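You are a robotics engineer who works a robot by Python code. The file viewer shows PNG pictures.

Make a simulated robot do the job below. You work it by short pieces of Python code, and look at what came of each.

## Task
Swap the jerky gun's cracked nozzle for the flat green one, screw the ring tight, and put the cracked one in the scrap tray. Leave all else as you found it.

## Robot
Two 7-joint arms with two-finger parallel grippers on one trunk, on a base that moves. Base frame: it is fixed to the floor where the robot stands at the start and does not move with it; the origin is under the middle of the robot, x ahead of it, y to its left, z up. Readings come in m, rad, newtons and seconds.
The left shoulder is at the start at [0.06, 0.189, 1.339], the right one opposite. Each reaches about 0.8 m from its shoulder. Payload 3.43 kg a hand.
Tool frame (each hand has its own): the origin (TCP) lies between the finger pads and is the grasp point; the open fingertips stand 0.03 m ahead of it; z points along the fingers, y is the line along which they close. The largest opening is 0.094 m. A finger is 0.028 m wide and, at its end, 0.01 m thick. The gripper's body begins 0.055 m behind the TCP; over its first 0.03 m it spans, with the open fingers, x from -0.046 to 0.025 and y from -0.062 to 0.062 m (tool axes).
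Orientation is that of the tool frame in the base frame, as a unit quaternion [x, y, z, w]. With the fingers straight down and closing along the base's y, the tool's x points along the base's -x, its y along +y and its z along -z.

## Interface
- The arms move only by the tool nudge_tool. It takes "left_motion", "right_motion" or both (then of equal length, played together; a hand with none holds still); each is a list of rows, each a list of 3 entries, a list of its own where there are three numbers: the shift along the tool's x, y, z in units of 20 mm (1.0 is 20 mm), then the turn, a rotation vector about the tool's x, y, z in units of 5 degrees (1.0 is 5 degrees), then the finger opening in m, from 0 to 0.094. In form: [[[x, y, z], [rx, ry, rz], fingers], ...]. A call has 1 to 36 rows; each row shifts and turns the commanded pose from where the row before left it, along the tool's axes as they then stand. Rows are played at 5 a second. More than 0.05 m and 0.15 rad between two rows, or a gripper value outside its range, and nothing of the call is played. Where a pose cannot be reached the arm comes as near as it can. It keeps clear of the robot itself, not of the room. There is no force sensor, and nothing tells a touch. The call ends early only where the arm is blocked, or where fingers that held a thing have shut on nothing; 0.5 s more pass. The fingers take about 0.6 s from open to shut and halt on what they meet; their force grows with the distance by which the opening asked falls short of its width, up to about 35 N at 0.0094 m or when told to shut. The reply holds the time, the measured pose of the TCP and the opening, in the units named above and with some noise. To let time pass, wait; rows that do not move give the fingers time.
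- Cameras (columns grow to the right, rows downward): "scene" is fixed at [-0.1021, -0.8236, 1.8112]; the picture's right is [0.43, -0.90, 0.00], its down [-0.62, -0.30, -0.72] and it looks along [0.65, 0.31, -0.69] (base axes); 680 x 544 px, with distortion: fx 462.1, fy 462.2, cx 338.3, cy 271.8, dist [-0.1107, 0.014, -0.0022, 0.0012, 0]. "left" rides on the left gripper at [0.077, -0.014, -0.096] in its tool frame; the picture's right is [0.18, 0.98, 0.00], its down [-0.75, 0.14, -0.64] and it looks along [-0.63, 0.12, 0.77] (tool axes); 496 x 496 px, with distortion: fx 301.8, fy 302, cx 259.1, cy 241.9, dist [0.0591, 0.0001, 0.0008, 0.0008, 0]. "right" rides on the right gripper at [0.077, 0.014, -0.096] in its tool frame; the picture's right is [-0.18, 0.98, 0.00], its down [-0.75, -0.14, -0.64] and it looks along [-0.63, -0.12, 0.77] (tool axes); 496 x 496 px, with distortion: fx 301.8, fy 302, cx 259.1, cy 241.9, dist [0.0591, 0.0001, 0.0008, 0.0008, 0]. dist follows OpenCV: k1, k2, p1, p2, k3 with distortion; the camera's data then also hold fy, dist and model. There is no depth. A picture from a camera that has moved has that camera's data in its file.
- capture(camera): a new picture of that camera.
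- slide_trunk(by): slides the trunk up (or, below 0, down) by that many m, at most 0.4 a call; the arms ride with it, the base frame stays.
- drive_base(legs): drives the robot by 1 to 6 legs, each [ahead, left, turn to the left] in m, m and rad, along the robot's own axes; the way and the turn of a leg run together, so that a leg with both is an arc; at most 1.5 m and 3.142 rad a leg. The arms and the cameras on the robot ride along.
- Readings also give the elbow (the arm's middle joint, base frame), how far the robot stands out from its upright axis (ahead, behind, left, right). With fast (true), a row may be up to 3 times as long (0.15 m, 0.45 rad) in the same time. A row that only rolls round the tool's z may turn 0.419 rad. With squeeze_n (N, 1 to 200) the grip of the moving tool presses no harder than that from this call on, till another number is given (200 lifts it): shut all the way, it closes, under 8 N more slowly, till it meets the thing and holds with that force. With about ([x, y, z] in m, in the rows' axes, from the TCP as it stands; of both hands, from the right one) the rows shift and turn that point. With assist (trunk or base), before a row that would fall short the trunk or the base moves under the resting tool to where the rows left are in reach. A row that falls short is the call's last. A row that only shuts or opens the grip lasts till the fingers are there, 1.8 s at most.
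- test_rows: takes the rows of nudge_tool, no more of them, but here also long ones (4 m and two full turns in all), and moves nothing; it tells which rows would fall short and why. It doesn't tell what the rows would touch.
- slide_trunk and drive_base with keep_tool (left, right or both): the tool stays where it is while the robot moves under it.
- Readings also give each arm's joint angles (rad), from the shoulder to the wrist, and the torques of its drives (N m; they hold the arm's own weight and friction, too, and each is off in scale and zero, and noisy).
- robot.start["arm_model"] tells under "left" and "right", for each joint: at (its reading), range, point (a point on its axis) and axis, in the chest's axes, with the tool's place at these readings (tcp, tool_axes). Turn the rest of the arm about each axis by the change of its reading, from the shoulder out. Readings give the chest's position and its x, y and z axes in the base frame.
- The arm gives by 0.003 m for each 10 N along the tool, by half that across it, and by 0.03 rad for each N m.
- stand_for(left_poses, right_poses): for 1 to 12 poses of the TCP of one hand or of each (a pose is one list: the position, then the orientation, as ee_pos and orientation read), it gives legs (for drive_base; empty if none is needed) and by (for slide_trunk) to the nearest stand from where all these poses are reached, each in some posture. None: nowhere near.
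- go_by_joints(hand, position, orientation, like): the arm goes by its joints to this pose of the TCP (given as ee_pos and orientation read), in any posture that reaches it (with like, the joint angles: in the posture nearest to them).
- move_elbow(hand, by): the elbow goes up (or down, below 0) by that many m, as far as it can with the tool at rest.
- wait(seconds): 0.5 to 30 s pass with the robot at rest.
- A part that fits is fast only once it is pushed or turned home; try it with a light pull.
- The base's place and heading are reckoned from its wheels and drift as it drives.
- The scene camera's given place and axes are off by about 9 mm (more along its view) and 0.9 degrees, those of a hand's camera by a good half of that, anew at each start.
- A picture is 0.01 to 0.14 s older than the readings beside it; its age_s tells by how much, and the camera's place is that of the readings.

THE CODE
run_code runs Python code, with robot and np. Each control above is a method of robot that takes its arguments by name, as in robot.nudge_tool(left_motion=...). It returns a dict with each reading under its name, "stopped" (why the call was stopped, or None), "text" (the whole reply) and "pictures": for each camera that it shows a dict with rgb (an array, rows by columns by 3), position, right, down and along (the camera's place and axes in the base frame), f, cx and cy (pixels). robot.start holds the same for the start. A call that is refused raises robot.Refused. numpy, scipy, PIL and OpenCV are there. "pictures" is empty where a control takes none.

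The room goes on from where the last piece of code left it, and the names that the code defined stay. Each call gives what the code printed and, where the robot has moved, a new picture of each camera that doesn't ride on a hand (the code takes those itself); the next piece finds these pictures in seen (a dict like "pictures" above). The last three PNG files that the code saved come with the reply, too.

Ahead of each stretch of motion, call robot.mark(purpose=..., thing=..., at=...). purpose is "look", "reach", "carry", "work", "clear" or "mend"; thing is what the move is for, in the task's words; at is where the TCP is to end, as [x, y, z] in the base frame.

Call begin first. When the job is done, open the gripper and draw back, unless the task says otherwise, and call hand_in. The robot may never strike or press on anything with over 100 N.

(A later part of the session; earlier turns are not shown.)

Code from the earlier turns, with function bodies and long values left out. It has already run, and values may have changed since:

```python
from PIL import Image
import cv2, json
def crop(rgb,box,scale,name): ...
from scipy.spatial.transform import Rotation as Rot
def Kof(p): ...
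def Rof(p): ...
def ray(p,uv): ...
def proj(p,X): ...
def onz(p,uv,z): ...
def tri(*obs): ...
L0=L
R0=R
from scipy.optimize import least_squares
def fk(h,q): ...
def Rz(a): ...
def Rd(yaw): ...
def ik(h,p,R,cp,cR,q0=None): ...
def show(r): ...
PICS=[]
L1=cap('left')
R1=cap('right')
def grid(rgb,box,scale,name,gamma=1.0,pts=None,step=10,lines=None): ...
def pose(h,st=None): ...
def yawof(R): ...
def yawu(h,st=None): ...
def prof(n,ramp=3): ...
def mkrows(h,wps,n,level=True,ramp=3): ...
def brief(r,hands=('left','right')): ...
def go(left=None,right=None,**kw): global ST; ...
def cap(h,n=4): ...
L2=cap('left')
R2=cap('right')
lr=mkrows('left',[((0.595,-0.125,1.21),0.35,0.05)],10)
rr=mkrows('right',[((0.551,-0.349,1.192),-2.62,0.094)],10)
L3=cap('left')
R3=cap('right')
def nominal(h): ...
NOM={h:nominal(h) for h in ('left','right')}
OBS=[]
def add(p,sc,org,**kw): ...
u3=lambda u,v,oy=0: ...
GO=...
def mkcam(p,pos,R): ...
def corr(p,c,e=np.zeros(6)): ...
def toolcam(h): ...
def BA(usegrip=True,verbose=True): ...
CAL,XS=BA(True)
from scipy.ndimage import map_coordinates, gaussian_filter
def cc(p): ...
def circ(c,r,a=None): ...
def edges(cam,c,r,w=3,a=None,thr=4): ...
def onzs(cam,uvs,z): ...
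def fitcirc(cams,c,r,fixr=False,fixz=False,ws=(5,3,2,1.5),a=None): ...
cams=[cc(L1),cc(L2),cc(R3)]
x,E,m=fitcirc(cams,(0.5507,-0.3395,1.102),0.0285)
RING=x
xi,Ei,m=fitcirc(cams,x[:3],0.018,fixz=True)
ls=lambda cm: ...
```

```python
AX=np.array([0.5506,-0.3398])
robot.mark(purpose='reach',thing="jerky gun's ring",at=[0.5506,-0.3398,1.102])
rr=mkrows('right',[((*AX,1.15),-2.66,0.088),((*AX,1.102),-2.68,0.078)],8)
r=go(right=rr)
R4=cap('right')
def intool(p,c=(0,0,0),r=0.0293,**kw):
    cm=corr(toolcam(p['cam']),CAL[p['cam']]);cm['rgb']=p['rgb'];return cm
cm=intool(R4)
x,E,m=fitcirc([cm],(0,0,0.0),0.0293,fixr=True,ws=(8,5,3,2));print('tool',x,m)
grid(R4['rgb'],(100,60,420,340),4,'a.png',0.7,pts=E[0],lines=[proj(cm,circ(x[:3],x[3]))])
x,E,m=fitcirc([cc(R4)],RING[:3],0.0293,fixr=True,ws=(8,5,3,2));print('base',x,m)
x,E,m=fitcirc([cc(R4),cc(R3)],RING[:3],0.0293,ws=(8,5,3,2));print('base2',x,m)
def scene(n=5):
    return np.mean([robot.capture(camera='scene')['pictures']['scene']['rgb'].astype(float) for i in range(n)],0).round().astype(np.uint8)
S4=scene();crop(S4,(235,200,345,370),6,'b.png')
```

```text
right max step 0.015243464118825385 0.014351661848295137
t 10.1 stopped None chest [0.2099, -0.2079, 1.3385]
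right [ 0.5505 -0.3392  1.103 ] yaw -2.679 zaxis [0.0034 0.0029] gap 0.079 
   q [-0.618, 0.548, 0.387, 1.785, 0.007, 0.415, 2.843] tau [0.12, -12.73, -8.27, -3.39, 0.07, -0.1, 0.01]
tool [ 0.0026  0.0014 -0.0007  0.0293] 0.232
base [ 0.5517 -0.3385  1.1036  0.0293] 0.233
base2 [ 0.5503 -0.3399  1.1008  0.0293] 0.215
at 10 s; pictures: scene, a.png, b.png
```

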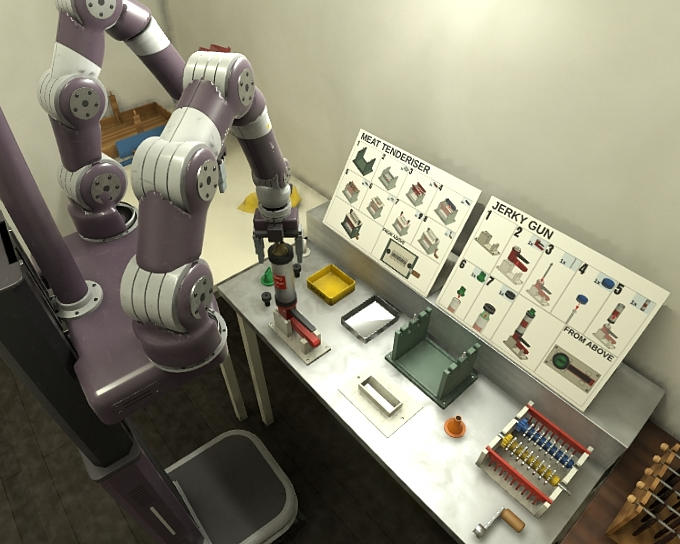

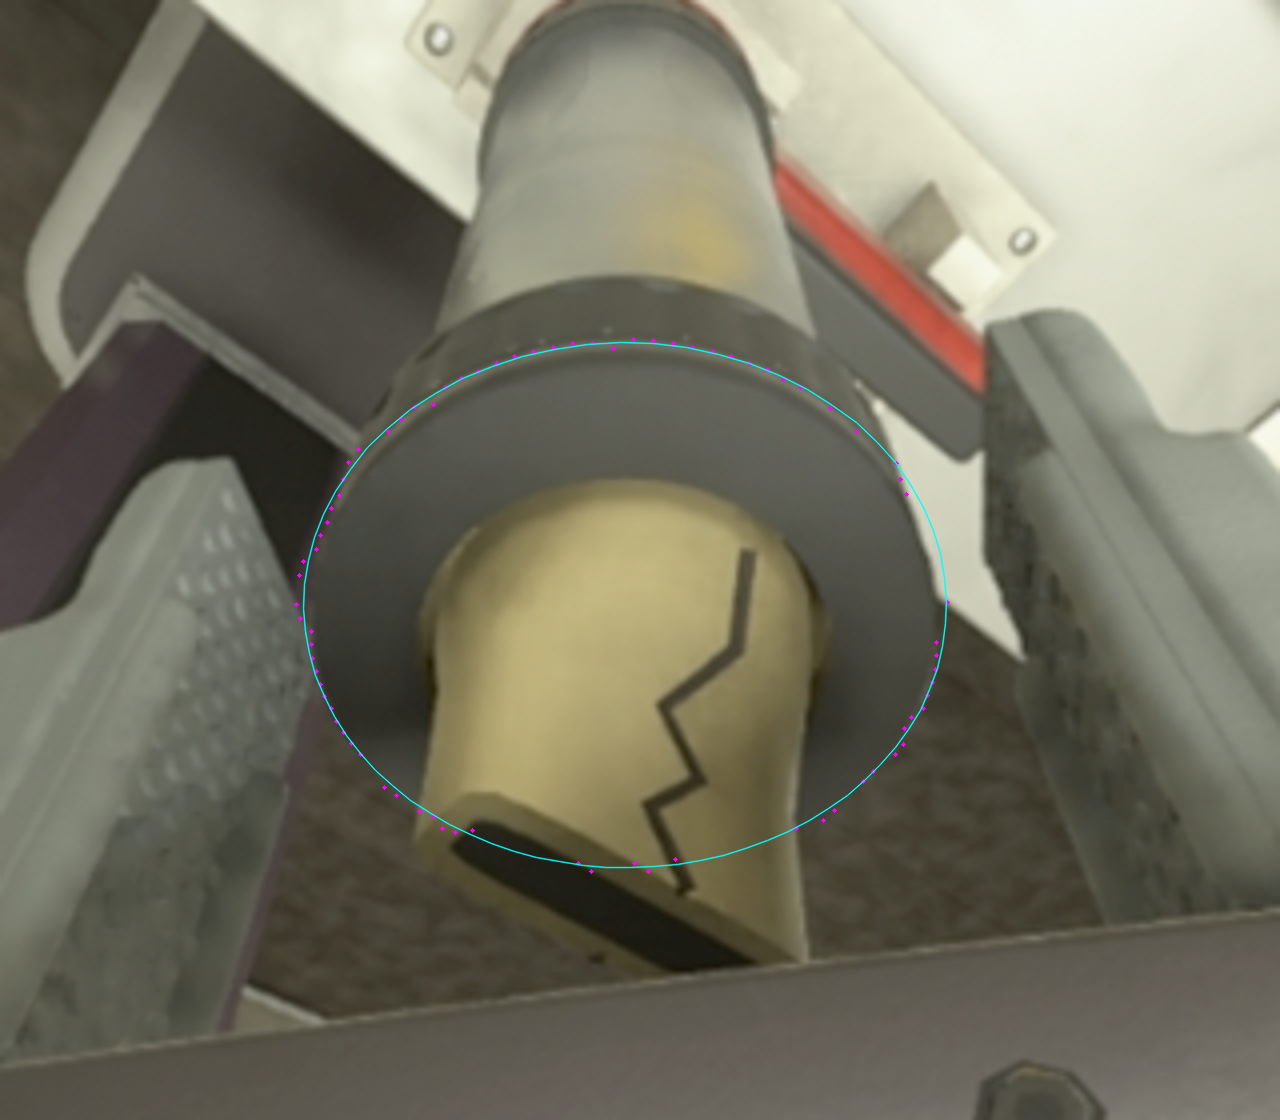

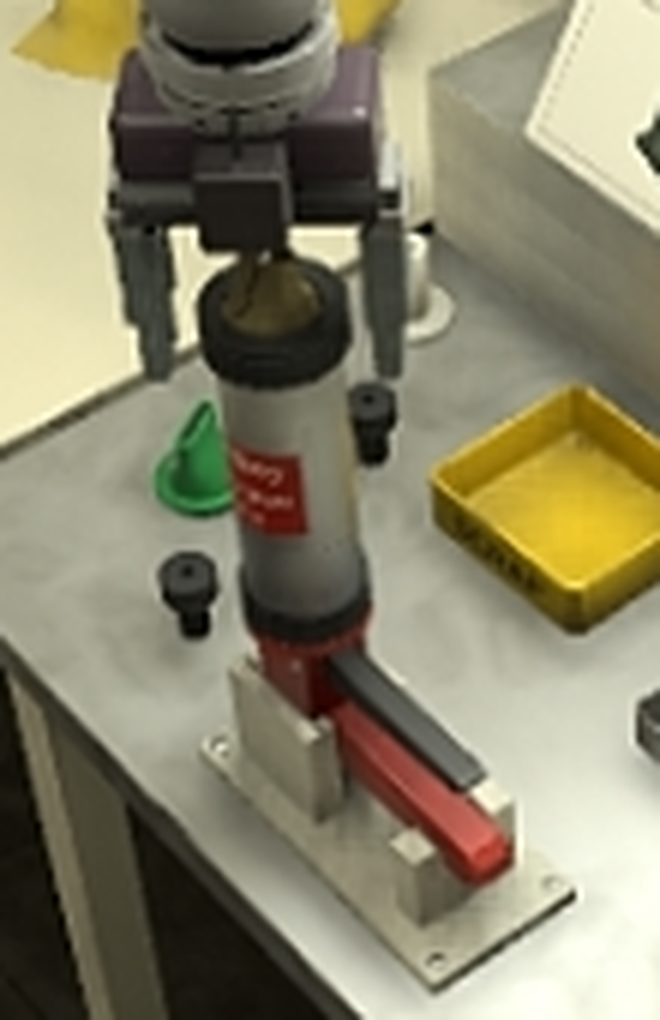

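```python
ps=[robot.capture(camera='right')['pictures']['right'] for i in range(8)]
print(np.array([np.r_[p['position'],p['along'],p['right']] for p in ps]))
print(NOM)
add(R3,6,(170,20),d0=(544,513),d1=(528,607),d2=(459,641),d3=(489,700),d4=(438,691))
add(R4,4,(100,60),d0=(748,551),d1=(738,652),d2=(662,706),d3=(701,780),d4=(648,805),h1=(439,39),h3=(1022,241))
u4=lambda u,v:np.array([u/4-.5+100,v/4-.5+60])
GO+=[('right','tip',1,-1,.079,u4(233,457)),('right','tip',1,1,.079,u4(987,324)),('right','tip',-1,1,.079,u4(982,555))]
```

```text
[[ 0.6239 -0.3166  1.1989 -0.6161 -0.1739 -0.7683  0.2763 -0.9611 -0.0041]
 [ 0.6239 -0.3166  1.1989 -0.6161 -0.1739 -0.7683  0.2763 -0.9611 -0.0041]
 [ 0.6239 -0.3166  1.1989 -0.6161 -0.1739 -0.7683  0.2763 -0.9611 -0.0041]
 [ 0.6239 -0.3166  1.1989 -0.6161 -0.1739 -0.7683  0.2763 -0.9611 -0.0041]
 [ 0.6239 -0.3166  1.1989 -0.6161 -0.1739 -0.7683  0.2763 -0.9611 -0.0041]
 [ 0.6239 -0.3166  1.1989 -0.6161 -0.1739 -0.7683  0.2763 -0.9611 -0.0041]
 [ 0.6239 -0.3166  1.1989 -0.6161 -0.1739 -0.7683  0.2763 -0.9611 -0.0041]
 [ 0.6239 -0.3166  1.1989 -0.6161 -0.1739 -0.7683  0.2763 -0.9611 -0.0041]]
{'left': (array([ 0.07604777, -0.0145319 , -0.09701422]), array([[ 0.18421155,  0.9828865 ,  0.00049027],
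       [-0.75365036,  0.14156851, -0.64184849],
       [-0.63093362,  0.11786642,  0.76683132]])), 'right': (array([ 0.07724476,  0.01374469, -0.09578617]), array([[-0.18382143,  0.98295937, -0.00074288],
       [-0.75382648, -0.14145666, -0.64166631],
       [-0.630837  , -0.11739202,  0.76698357]]))}
at 10 s; pictures: none, as the robot has not moved
```

```python
def nomfix(sg):
    a=np.arctan2(0.1840,0.9829)*sg;b=np.arctan2(0.6417,0.7669)
    e=np.array([np.cos(a),np.sin(a),0]);z=np.array([0,0,1.])
    return np.array([0.0769,0.0143*sg,-0.0961]),np.array([[-np.sin(a),np.cos(a),0],-np.cos(b)*e-np.sin(b)*z,-np.sin(b)*e+np.cos(b)*z])
NOM={'left':nomfix(-1),'right':nomfix(1)}
def toolof(p):
    t,Rn=NOM[p['cam']];R=Rof(p).T@Rn;return p['position']-R@t,R
for p in [L0,R0]+PICS:
    a,b=toolof(p);print(p['cam'],a.round(4),b[:2,2].round(4),(a-pose(p['cam'],p['st'])[0]).round(4))
CAL,XS=BA(True)
a,b=toolof(R4)
print('noz in tool',(b.T@(XS['noz']-a)).round(4))
for i in range(5):print(((XS['c%d'%i]+XS['d%d'%i])/2).round(4),(XS['c%d'%i]-XS['d%d'%i]).round(4))
x,E,m=fitcirc([cc(L1),cc(L2),cc(R3)],RING[:3],0.0293);print(x,m);RING=x
cm=cc(R4)
grid(R4['rgb'],(100,60,420,340),4,'a.png',0.7,lines=[proj(cm,circ(x[:3],x[3])),proj(cm,circ(x[:3],0.019)),proj(cm,circ(x[:3]-[0,0,.018],x[3]))])
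```

```text
left [ 0.3505 -0.0235  1.2393] [-0.0001  0.0013] [ 0.0013 -0.0015  0.002 ]
right [ 0.2876 -0.2975  1.2407] [-0.0013  0.0017] [ 0.0003  0.0003 -0.0011]
left [ 0.5143 -0.3824  1.2377] [-0.0016  0.0044] [-0.0005 -0.0009 -0.0001]
right [ 0.341  -0.6015  1.2408] [-0.001   0.0035] [-0.0001 -0.0002  0.0005]
left [ 0.575  -0.2111  1.2356] [-0.0026 -0.0037] [0.0002 0.001  0.0012]
right [ 0.4751 -0.4419  1.231 ] [ 0.0031 -0.0044] [-0.0006  0.0012  0.001 ]
left [ 0.5948 -0.1246  1.2118] [ 0.0005 -0.0033] [ 0.0011  0.0002 -0.0004]
right [ 0.5491 -0.3483  1.1912] [-0.0013 -0.0021] [-0.0005  0.001  -0.0008]
right [ 0.5488 -0.3379  1.1026] [0.0009 0.0045] [-0.0017  0.0013 -0.0004]
rms 0.4062479512066495 max 1.9918997458054948
L [ 0.0038 -0.0014  0.0009 -0.0044 -0.0014 -0.0083] [0.0003 0.0007 0.0017 0.0031 0.0021 0.0014]
R [ 0.0012  0.0031  0.008   0.0096 -0.0082 -0.0023] [0.0003 0.0007 0.0017 0.003  0.0021 0.0019]
grip [ 0.014   0.0298  0.0016  0.0248  0.022   0.04   -0.0657]
[[ 0.0002  0.0007  0.0002  0.0011 -0.0023 -0.0003]
 [-0.0002 -0.0001 -0.0002 -0.0008  0.0013 -0.0002]
 [-0.0001  0.0002 -0.     -0.     -0.0015 -0.001 ]
 [-0.      0.0001 -0.     -0.0006 -0.0002 -0.    ]
 [ 0.     -0.      0.      0.0001 -0.0002 -0.0001]
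 [-0.0003 -0.0002  0.0001  0.0014  0.0002  0.0005]
 [ 0.0004 -0.0007 -0.     -0.0009 -0.0013  0.    ]]
c0 [ 0.5346 -0.3328  1.105 ]
c1 [ 0.5383 -0.3373  1.1111]
c2 [ 0.5443 -0.3356  1.1177]
c3 [ 0.5428 -0.3395  1.1238]
c4 [ 0.546  -0.3355  1.1292]
d0 [ 0.5673 -0.3453  1.1063]
d1 [ 0.561  -0.3462  1.1122]
d2 [ 0.5577 -0.3404  1.1176]
d3 [ 0.5559 -0.3441  1.1235]
d4 [ 0.5574 -0.3391  1.1293]
green [ 0.6792 -0.1908  0.8712]
gs1 [ 0.577  -0.6209  0.8329]
h1 [ 0.5357 -0.2917  0.832 ]
h2 [ 0.4732 -0.4382  0.8315]
h3 [ 0.5321 -0.4634  0.8315]
k1 [ 0.5978 -0.238   0.865 ]
k2 [ 0.7371 -0.2554  0.8653]
noz [ 0.5511 -0.3388  1.1331]
orange [ 0.4555 -0.8306  0.8718]
tc [ 0.594  -0.0606  0.8198]
white [ 0.8369 -0.2197  0.8752]
wp1 [ 0.4867 -0.574   0.8279]
wp2 [ 0.4287 -0.7132  0.8248]
wpc1 [ 0.4364 -0.5414  0.8256]
wpc2 [ 0.5458 -0.5874  0.8248]
wpc3 [ 0.4798 -0.7458  0.8258]
noz in tool [ 0.0017  0.0017 -0.0305]
[ 0.551  -0.3391  1.1057] [-0.0327  0.0125 -0.0013]
[ 0.5496 -0.3417  1.1116] [-0.0227  0.0089 -0.0011]
[ 0.551  -0.338   1.1176] [-0.0135  0.0048  0.0002]
[ 0.5494 -0.3418  1.1237] [-0.0131  0.0045  0.0003]
[ 0.5517 -0.3373  1.1292] [-0.0114  0.0036 -0.0002]
[ 0.5508 -0.3393  1.1029  0.0293] 0.22
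at 10 s; pictures: a.png
```

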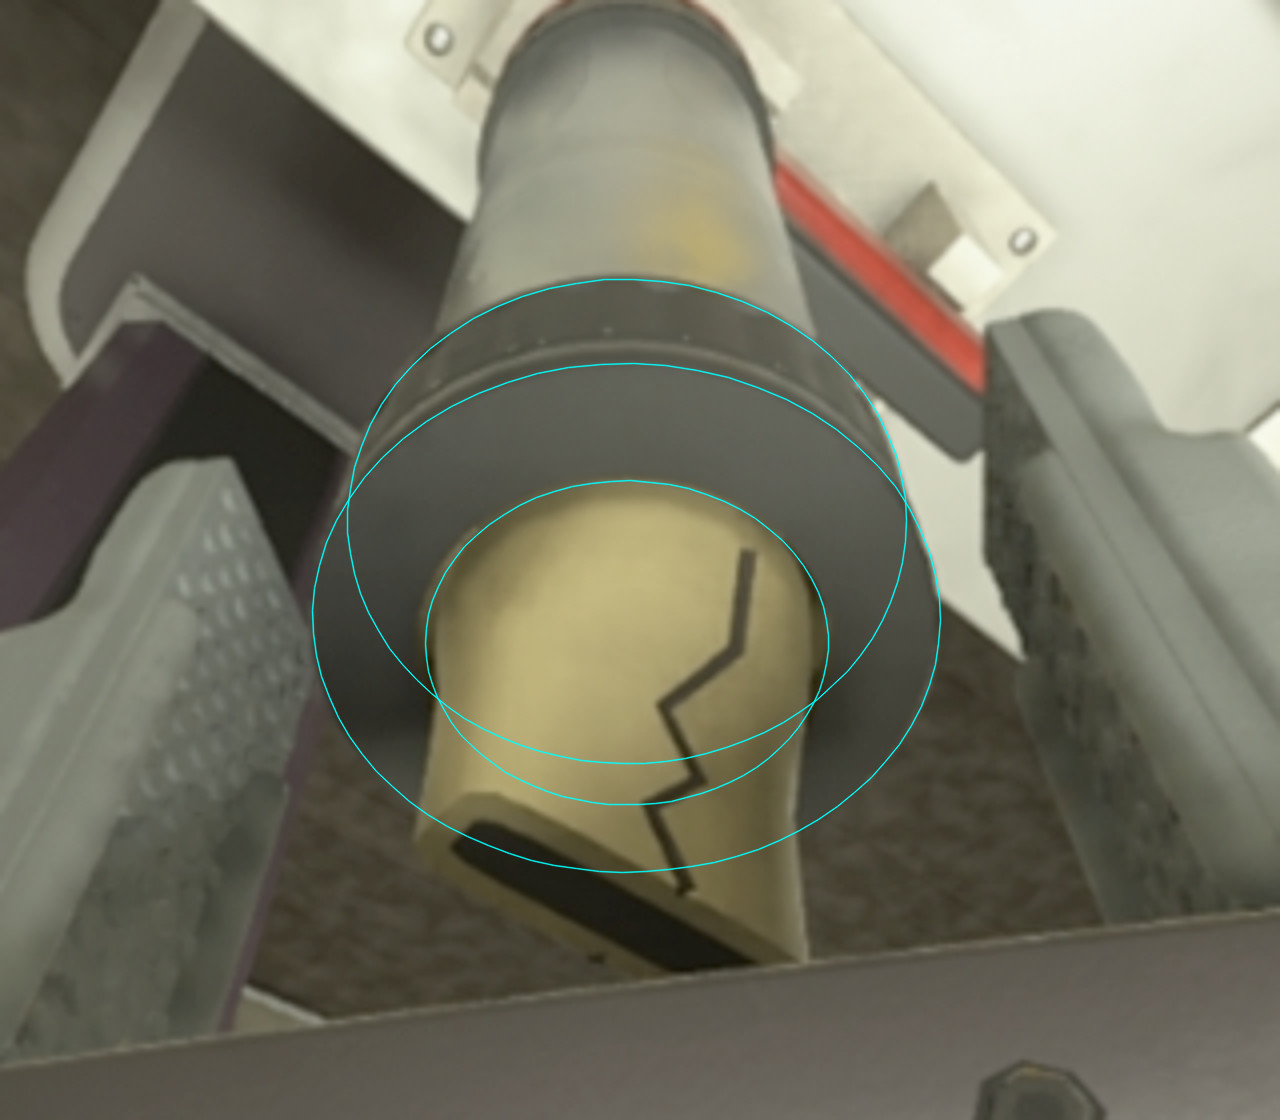

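```python
AX=np.array([0.5508,-0.3393])
r=go(right=[[[0.0014/0.02,0.0014/0.02,0],[0,0,0],0.068],[[0,0,0],[0,0,0],0.0]])
R5=cap('right')
def roll(ang,dz=0,gap=0.0,vmax=0.36,ramp=2,dxy=(0,0)):
    """ang>0: anticlockwise seen from above; dz>0: up"""
    n=int(np.ceil(abs(ang)/vmax))+ramp-1;d=np.diff(np.r_[0,prof(n,ramp)])
    return [[[0,0,float(-dz*k/0.02)],[0,0,float(-ang*k/np.radians(5))],gap] for k in d]
if 0.05<r['right_finger_gap']<0.064:
    robot.mark(purpose='work',thing="jerky gun's ring (unscrew)",at=[0.5508,-0.3393,1.105])
    r=go(right=roll(0.7,0.0003,vmax=0.2))
    R6=cap('right')
    Image.fromarray(np.hstack([grid(p['rgb'],(100,20,420,340),2.5,None,0.7) for p in (R5,R6)])).save('a.png')
    S6=scene();Image.fromarray(np.hstack([grid(p,(235,200,345,370),6,None) for p in (S4,S6)])).save('b.png')
```

```text
t 11.1 stopped None chest [0.2098, -0.208, 1.3385]
right [ 0.5528 -0.3402  1.1025] yaw -2.677 zaxis [-0.0009  0.0039] gap 0.0585 
   q [-0.614, 0.553, 0.384, 1.778, 0.014, 0.428, 2.834] tau [0.33, -12.81, -8.52, -3.76, 0.14, -0.18, -0.05]
t 12.7 stopped None chest [0.2099, -0.2081, 1.3384]
right [ 0.5527 -0.3401  1.1028] yaw -1.981 zaxis [-0.0044  0.0067] gap 0.0585 
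   q [-0.614, 0.548, 0.391, 1.772, 0.016, 0.433, 2.136] tau [0.21, -13.29, -8.5, -3.5, 0.13, -0.29, -0.03]
at 13 s; pictures: scene, a.png, b.png
```

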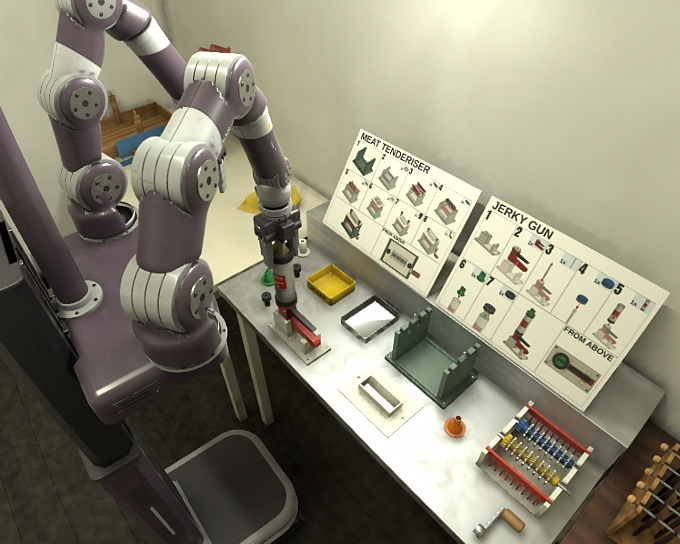

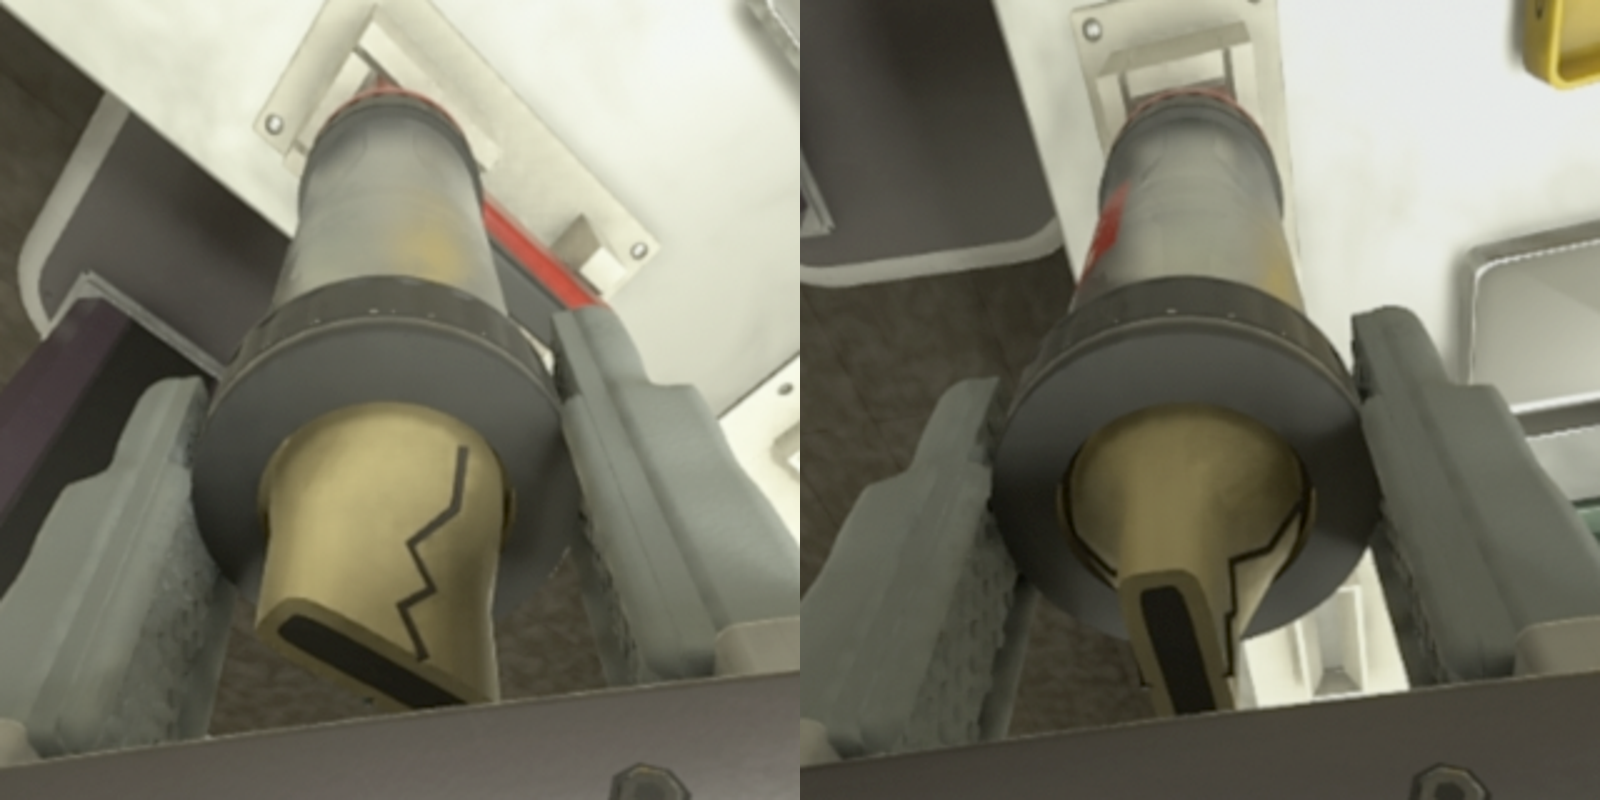

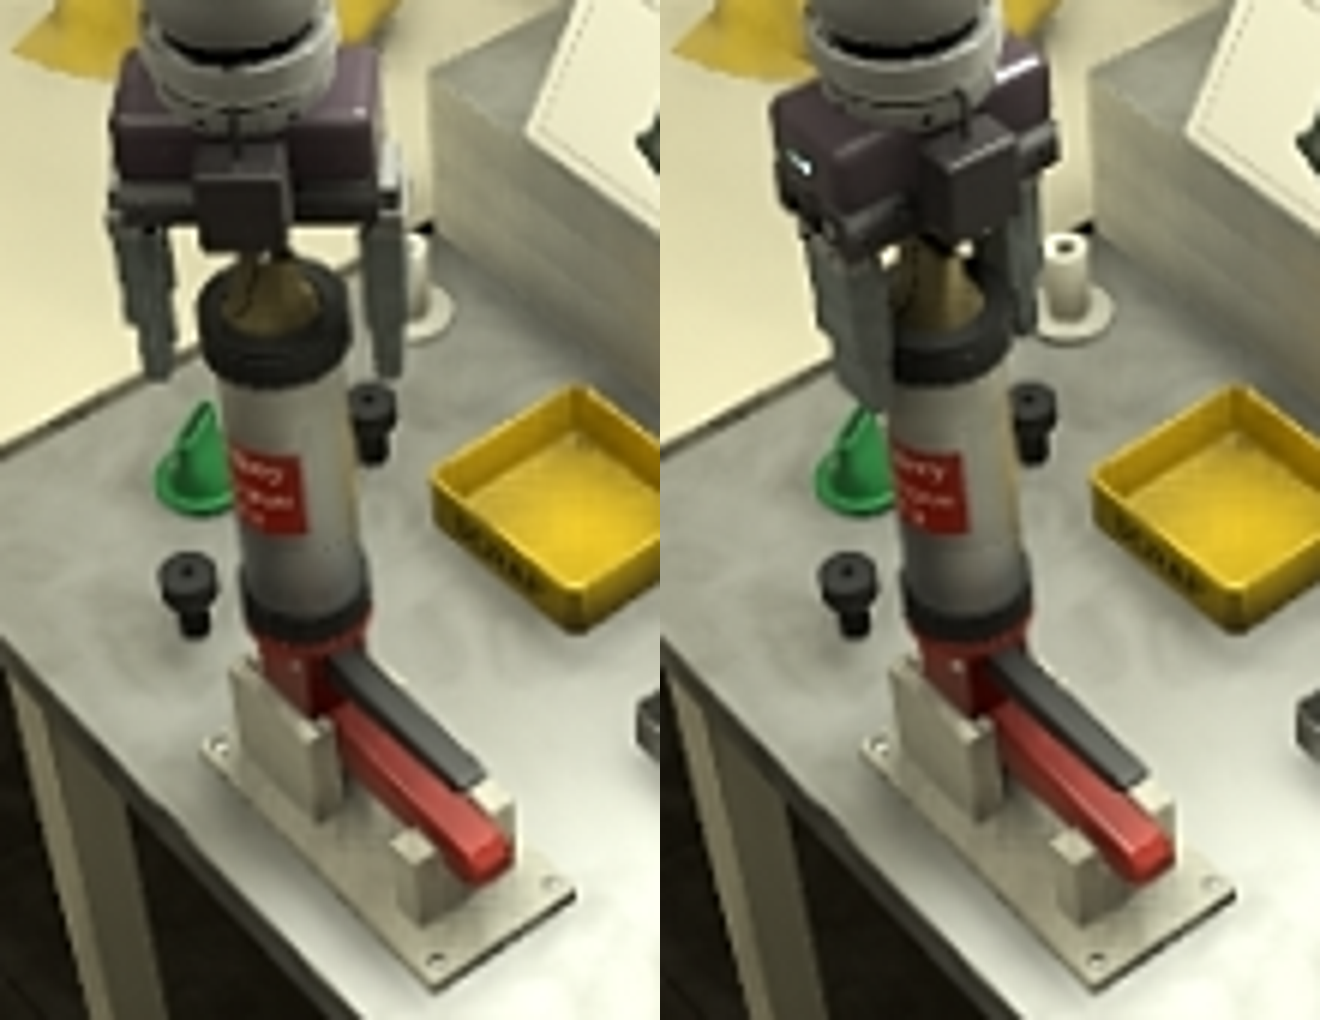

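```python
r=go(right=roll(np.pi-0.7,0.0012))
R7=cap('right')
Image.fromarray(np.hstack([grid(p['rgb'],(150,20,360,320),3.6,None,0.7) for p in (R5,R7)])).save('a.png')
S7=scene();Image.fromarray(np.hstack([grid(p,(235,200,345,370),6,None) for p in (S4,S7)])).save('b.png')
for p in (R5,R6,R7):
    a,b=toolof(p);print(a.round(4),b[:2,2].round(4))
```

```text
t 14.6 stopped None chest [0.2097, -0.2082, 1.3384]
right [ 0.553  -0.3381  1.1043] yaw 0.464 zaxis [-0.003  -0.0048] gap 0.0585 
   q [-0.621, 0.532, 0.417, 1.752, -0.009, 0.442, -0.279] tau [-0.4, -13.34, -8.51, -3.74, 0.1, -0.38, 0.02]
[ 0.5505 -0.3401  1.1017] [-0.0026  0.006 ]
[ 0.5502 -0.3408  1.1027] [-0.0054  0.0051]
[ 0.5525 -0.3372  1.1035] [-0.0014 -0.0039]
at 15 s; pictures: scene, a.png, b.png
```

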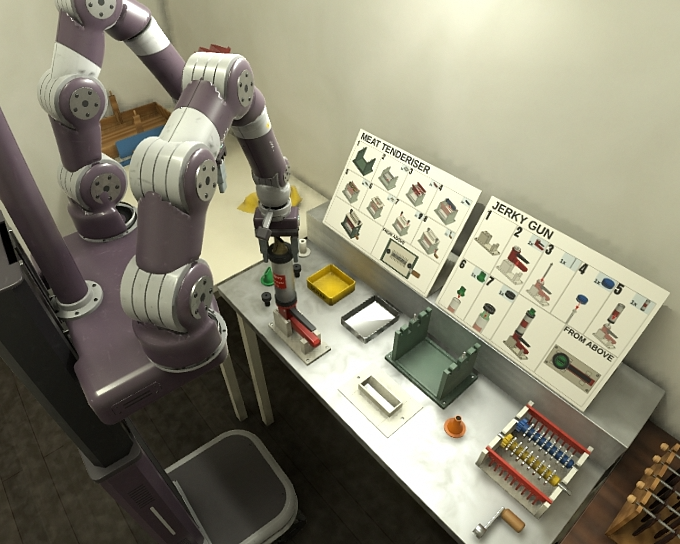

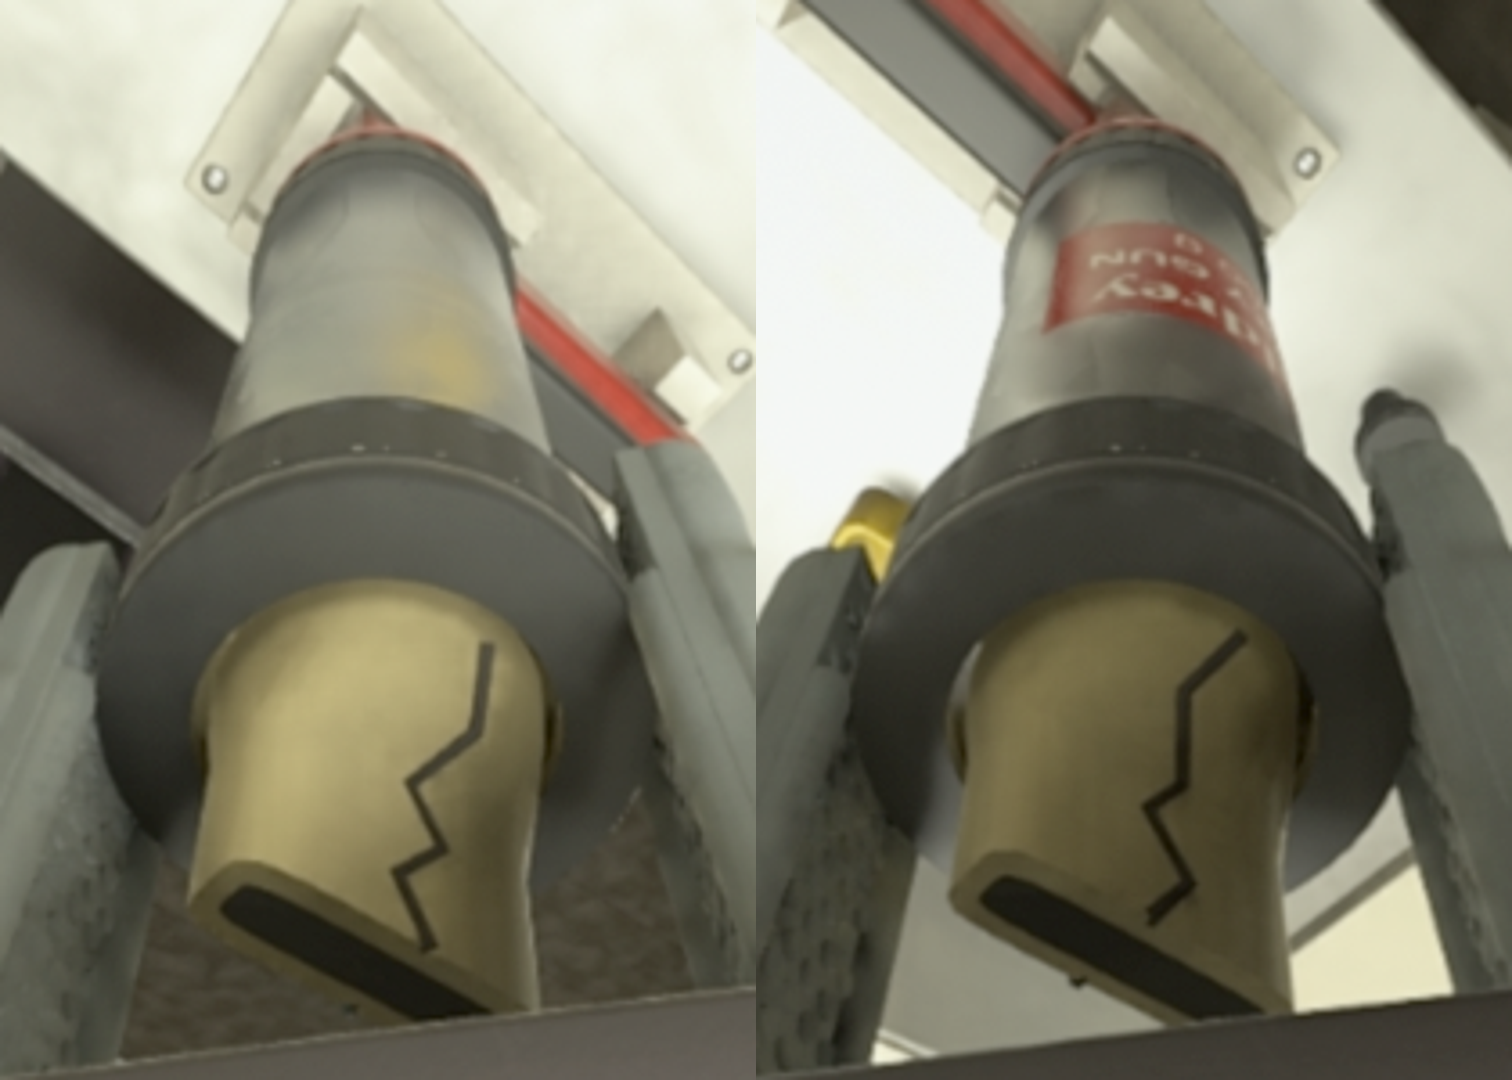

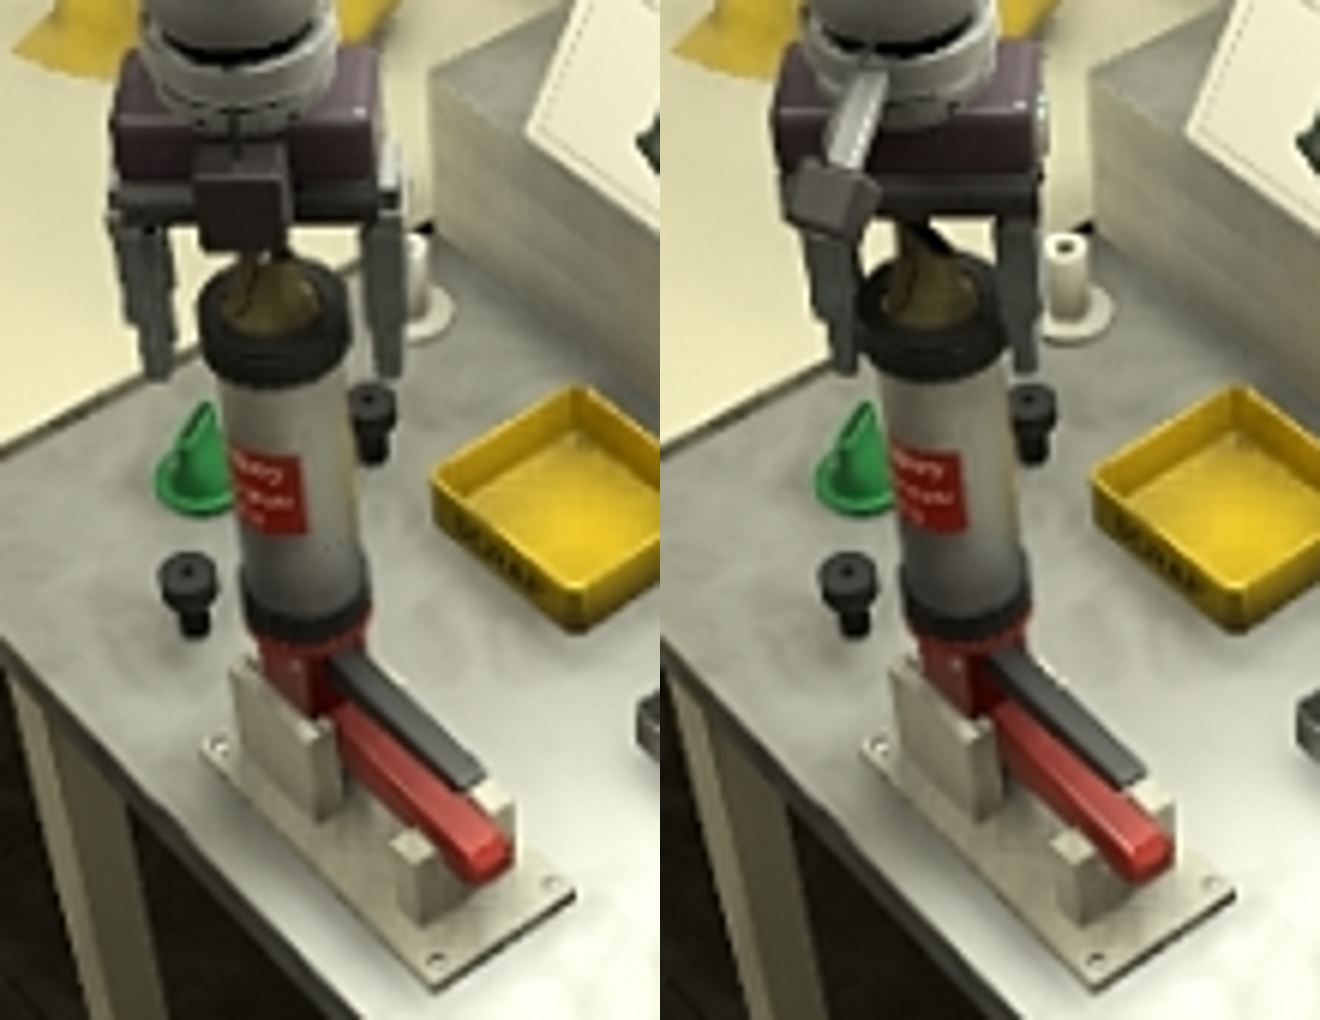

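```python
rows=roll(2.6,0.0013);rows[-1][0][2]-=0.0025/0.02
r=go(right=rows)
R8=cap('right')
Image.fromarray(np.hstack([grid(p['rgb'],(150,20,360,320),3.6,None,0.7) for p in (R5,R8)])).save('a.png')
S8=scene();Image.fromarray(np.hstack([grid(p,(235,200,345,370),6,None) for p in (S7,S8)])).save('b.png')
a,b=toolof(R8);print(a.round(4),b[:2,2].round(4))
```

```text
Traceback (most recent call last):
  File "code17", line 3, in <module>
    r=go(right=rows)
  File "code8", line 35, in go
    r=robot.nudge_tool(**a,**kw);ST=r;LOG.append({k:v for k,v in r.items() if k!='pictures'})
Refused: row 9 steps farther than a row can; nothing moved
at 15 s; pictures: scene
```

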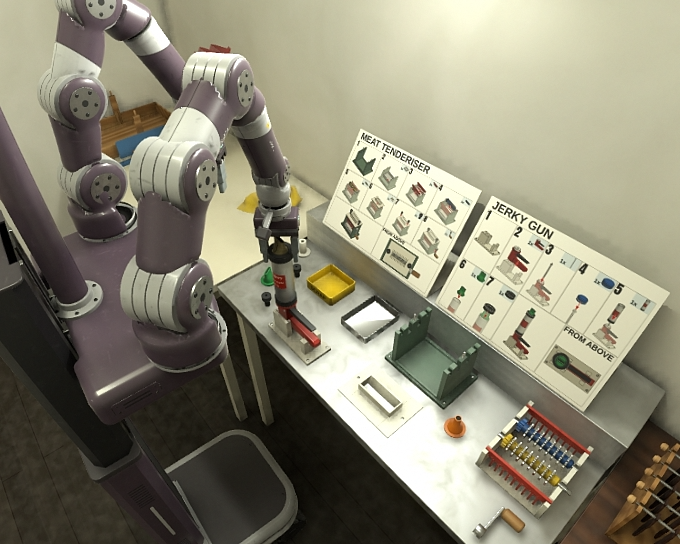

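```python
rows=roll(2.55,0.0013)+[[[0,0,-0.0025/0.02],[0,0,-0.05/np.radians(5)],0.0]]
r=go(right=rows)
R8=cap('right')
Image.fromarray(np.hstack([grid(p['rgb'],(150,20,360,320),3.6,None,0.7) for p in (R5,R8)])).save('a.png')
S8=scene();Image.fromarray(np.hstack([grid(p,(235,200,345,370),6,None) for p in (S7,S8)])).save('b.png')
a,b=toolof(R8);print(a.round(4),b[:2,2].round(4))
```

```text
t 17.0 stopped None chest [0.2104, -0.2073, 1.3384]
right [ 0.552  -0.3411  1.1055] yaw 3.060 zaxis [-0.0038  0.0062] gap 0.0585 
   q [-0.614, 0.51, 0.445, 1.74, 0.012, 0.447, -2.904] tau [0.03, -15.05, -10.13, -4.68, 0.12, -0.48, -0.07]
[ 0.5507 -0.3412  1.1065] [-0.0027  0.0072]
at 17 s; pictures: scene, a.png, b.png
```

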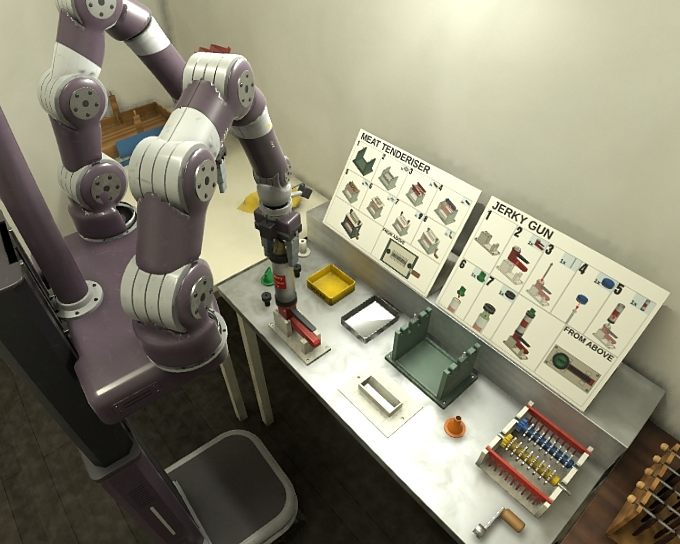

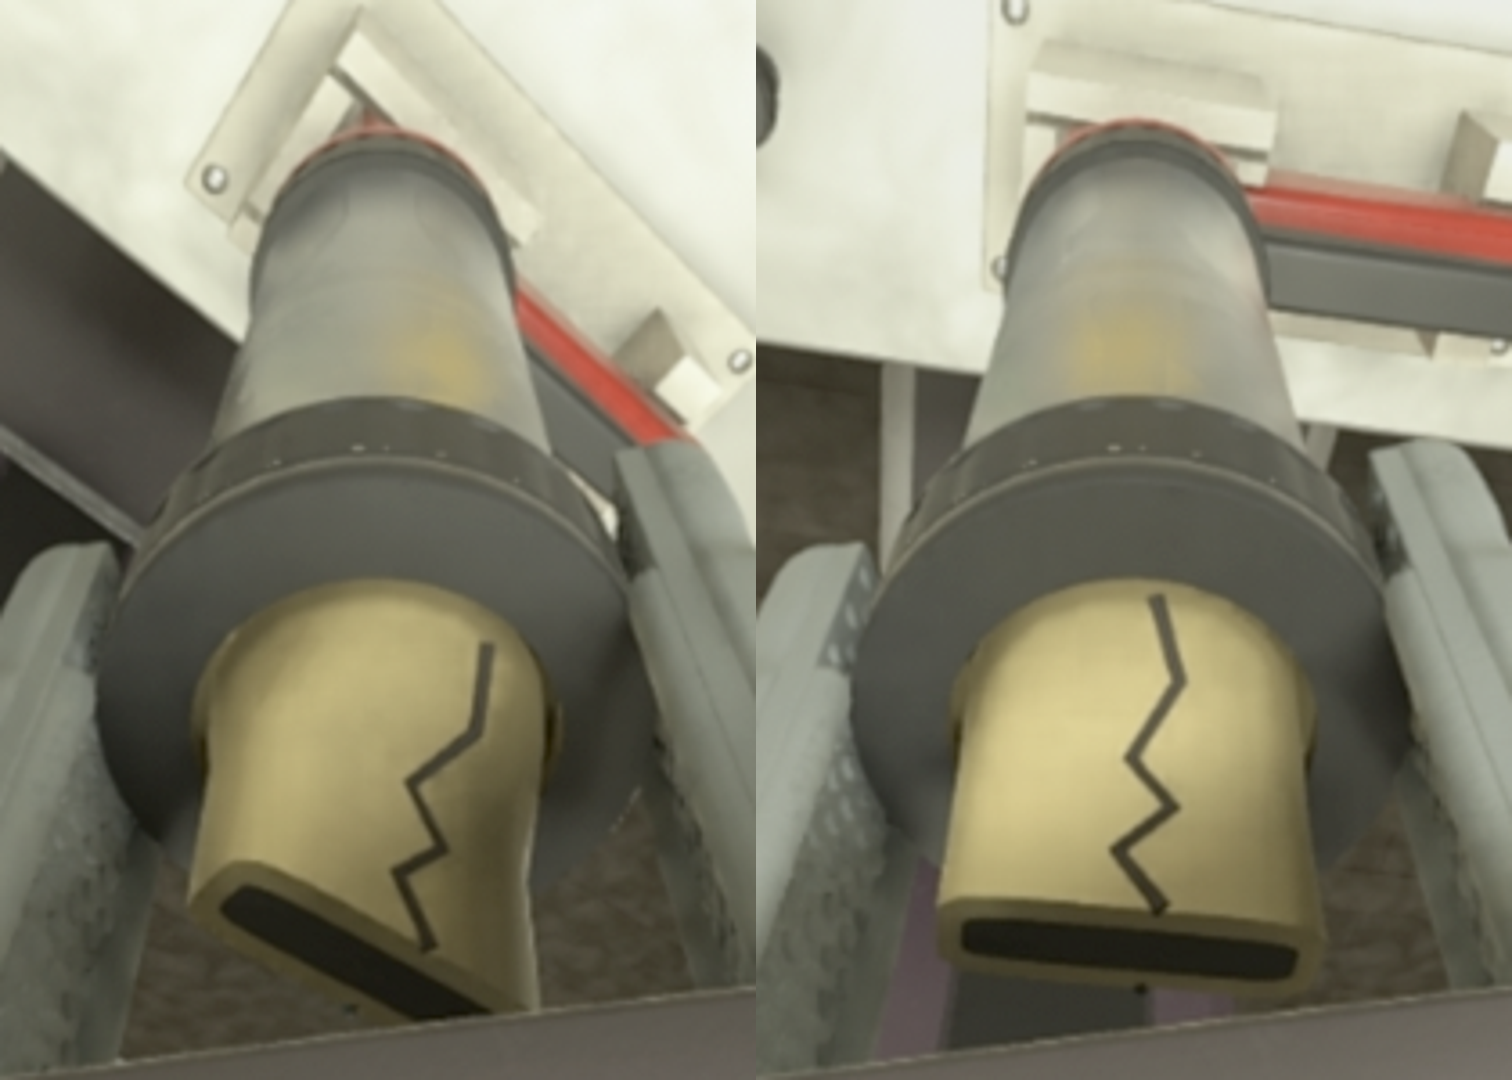

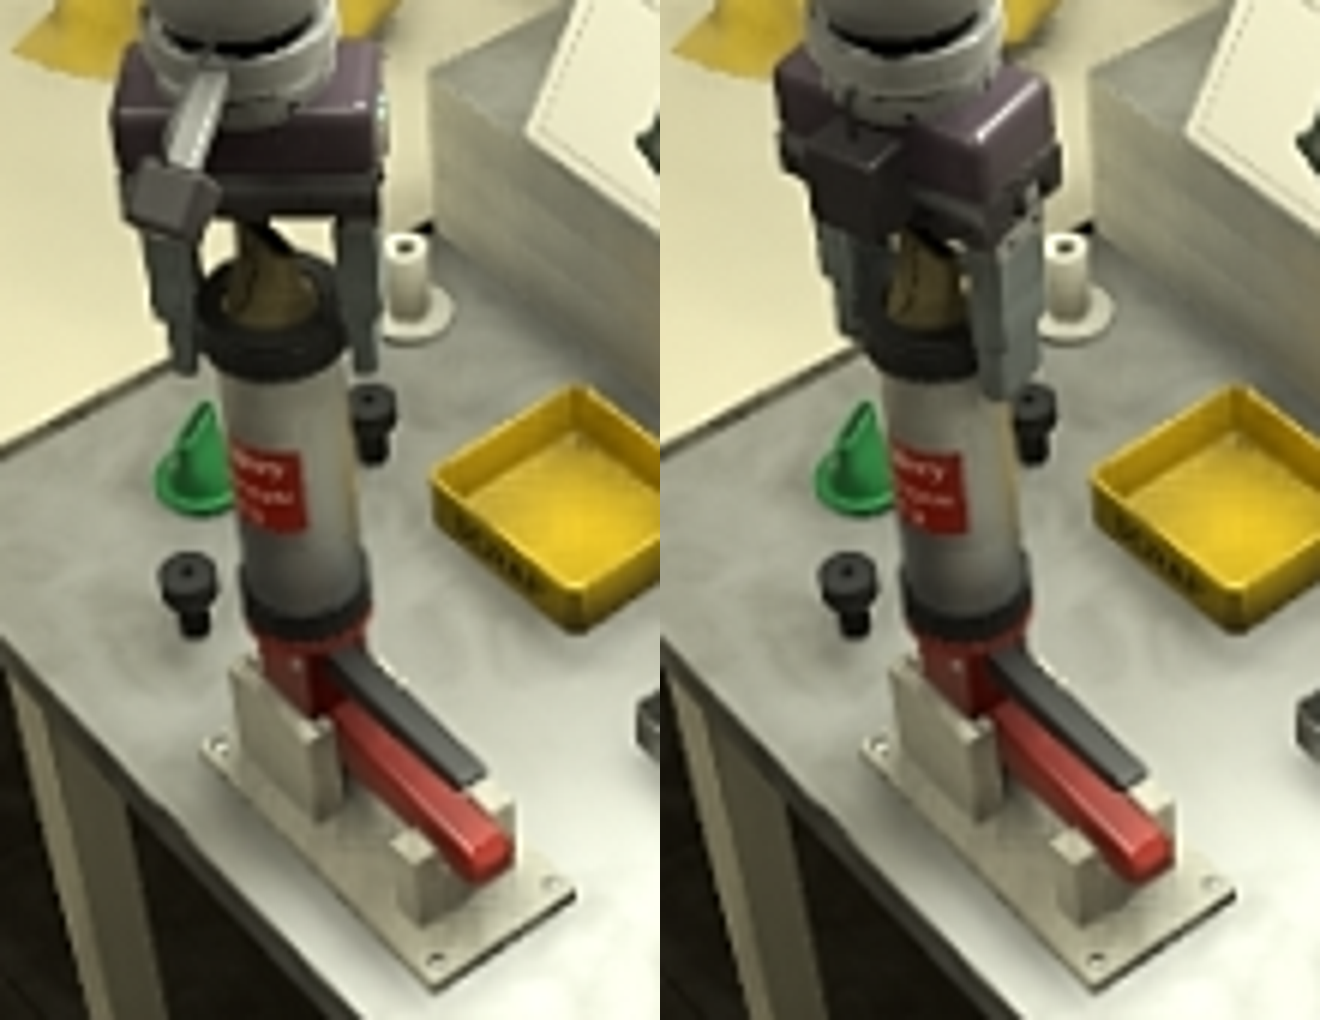

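```python
def nozpose(p,uvs,side='d'):
    cm=intool(p);P=np.array([XS[side+str(i)] for i in range(5)])-np.r_[AX,1.1029]
    ok=[i for i,u in enumerate(uvs) if u is not None];P=P[ok];U=np.array([uvs[i] for i in ok])
    y0=yawof(toolof(p)[1])
    f=lambda x:np.r_[(proj(cm,P@Rd(x[3])+x[:3])-U).ravel()/0.5,x[:2]/0.0003,(x[3]-y0)/0.02]
    s=least_squares(f,[0,0,0,y0],x_scale=[.001]*3+[.01]);return s.x.round(4),round(y0,3),np.abs(s.fun).max().round(1)
U=lambda l,dx=0:[np.array([(u-dx)/3.6+149.5,v/3.6+19.5]) for u,v in l]
print(nozpose(R5,U([(487,645),(477,735),(410,781),(442,849),(397,874)])))
print(nozpose(R7,U([(1244,634),(1184,692),(1182,786),(1147,806),(1191,884)],756),'c'))
print(nozpose(R8,U([(1156,596),(1180,682),(1130,758),(1175,807),(1116,850)],756)))
```

```text
(array([ 0.0001,  0.0003,  0.0004, -2.6682]), np.float64(-2.679), np.float64(1.3))
(array([ 0.0002, -0.    ,  0.0016,  0.4641]), np.float64(0.462), np.float64(2.9))
(array([0.0002, 0.0007, 0.0032, 3.0763]), np.float64(3.06), np.float64(2.3))
at 17 s; pictures: none, as the robot has not moved
```

```python
rows=[[[0,0,0.0025/0.02],[0,0,0],0.072],[[0,0,0],[0,0,0],0.072]]+roll(-5.7,0,gap=0.072,vmax=0.41)+[[[0,0,0],[0,0,0],0.072],[[0,0,0],[0,0,0],0.0]]
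r=go(right=rows)
R9=cap('right')
if 0.055<r['right_finger_gap']<0.062 and not r['stopped']:
    r=go(right=roll(np.pi,0.0035))
    R10=cap('right')
    Image.fromarray(np.hstack([grid(p['rgb'],(150,20,360,320),3.6,None,0.7) for p in (R9,R10)])).save('a.png')
    for p in (R9,R10):
        a,b=toolof(p);print(a.round(4),b[:2,2].round(4))
```

```text
t 22.1 stopped None chest [0.2099, -0.2078, 1.339]
right [ 0.5523 -0.34    1.1054] yaw -2.642 zaxis [0.0038 0.0092] gap 0.0579 
   q [-0.613, 0.525, 0.415, 1.765, 0.019, 0.429, 2.791] tau [0.51, -12.48, -8.23, -3.34, -0.05, 0.14, 0.01]
t 24.5 stopped None chest [0.2098, -0.2083, 1.339]
right [ 0.5522 -0.3397  1.1076] yaw 0.505 zaxis [-0.0009 -0.0044] gap 0.0582 
   q [-0.618, 0.506, 0.442, 1.745, -0.005, 0.45, -0.33] tau [-0.41, -13.77, -9.8, -4.72, 0.13, -0.43, 0.02]
[ 0.551  -0.339   1.1053] [0.0029 0.0089]
[ 0.5513 -0.3393  1.1084] [-0.0028 -0.0016]
at 24 s; pictures: scene, a.png
```

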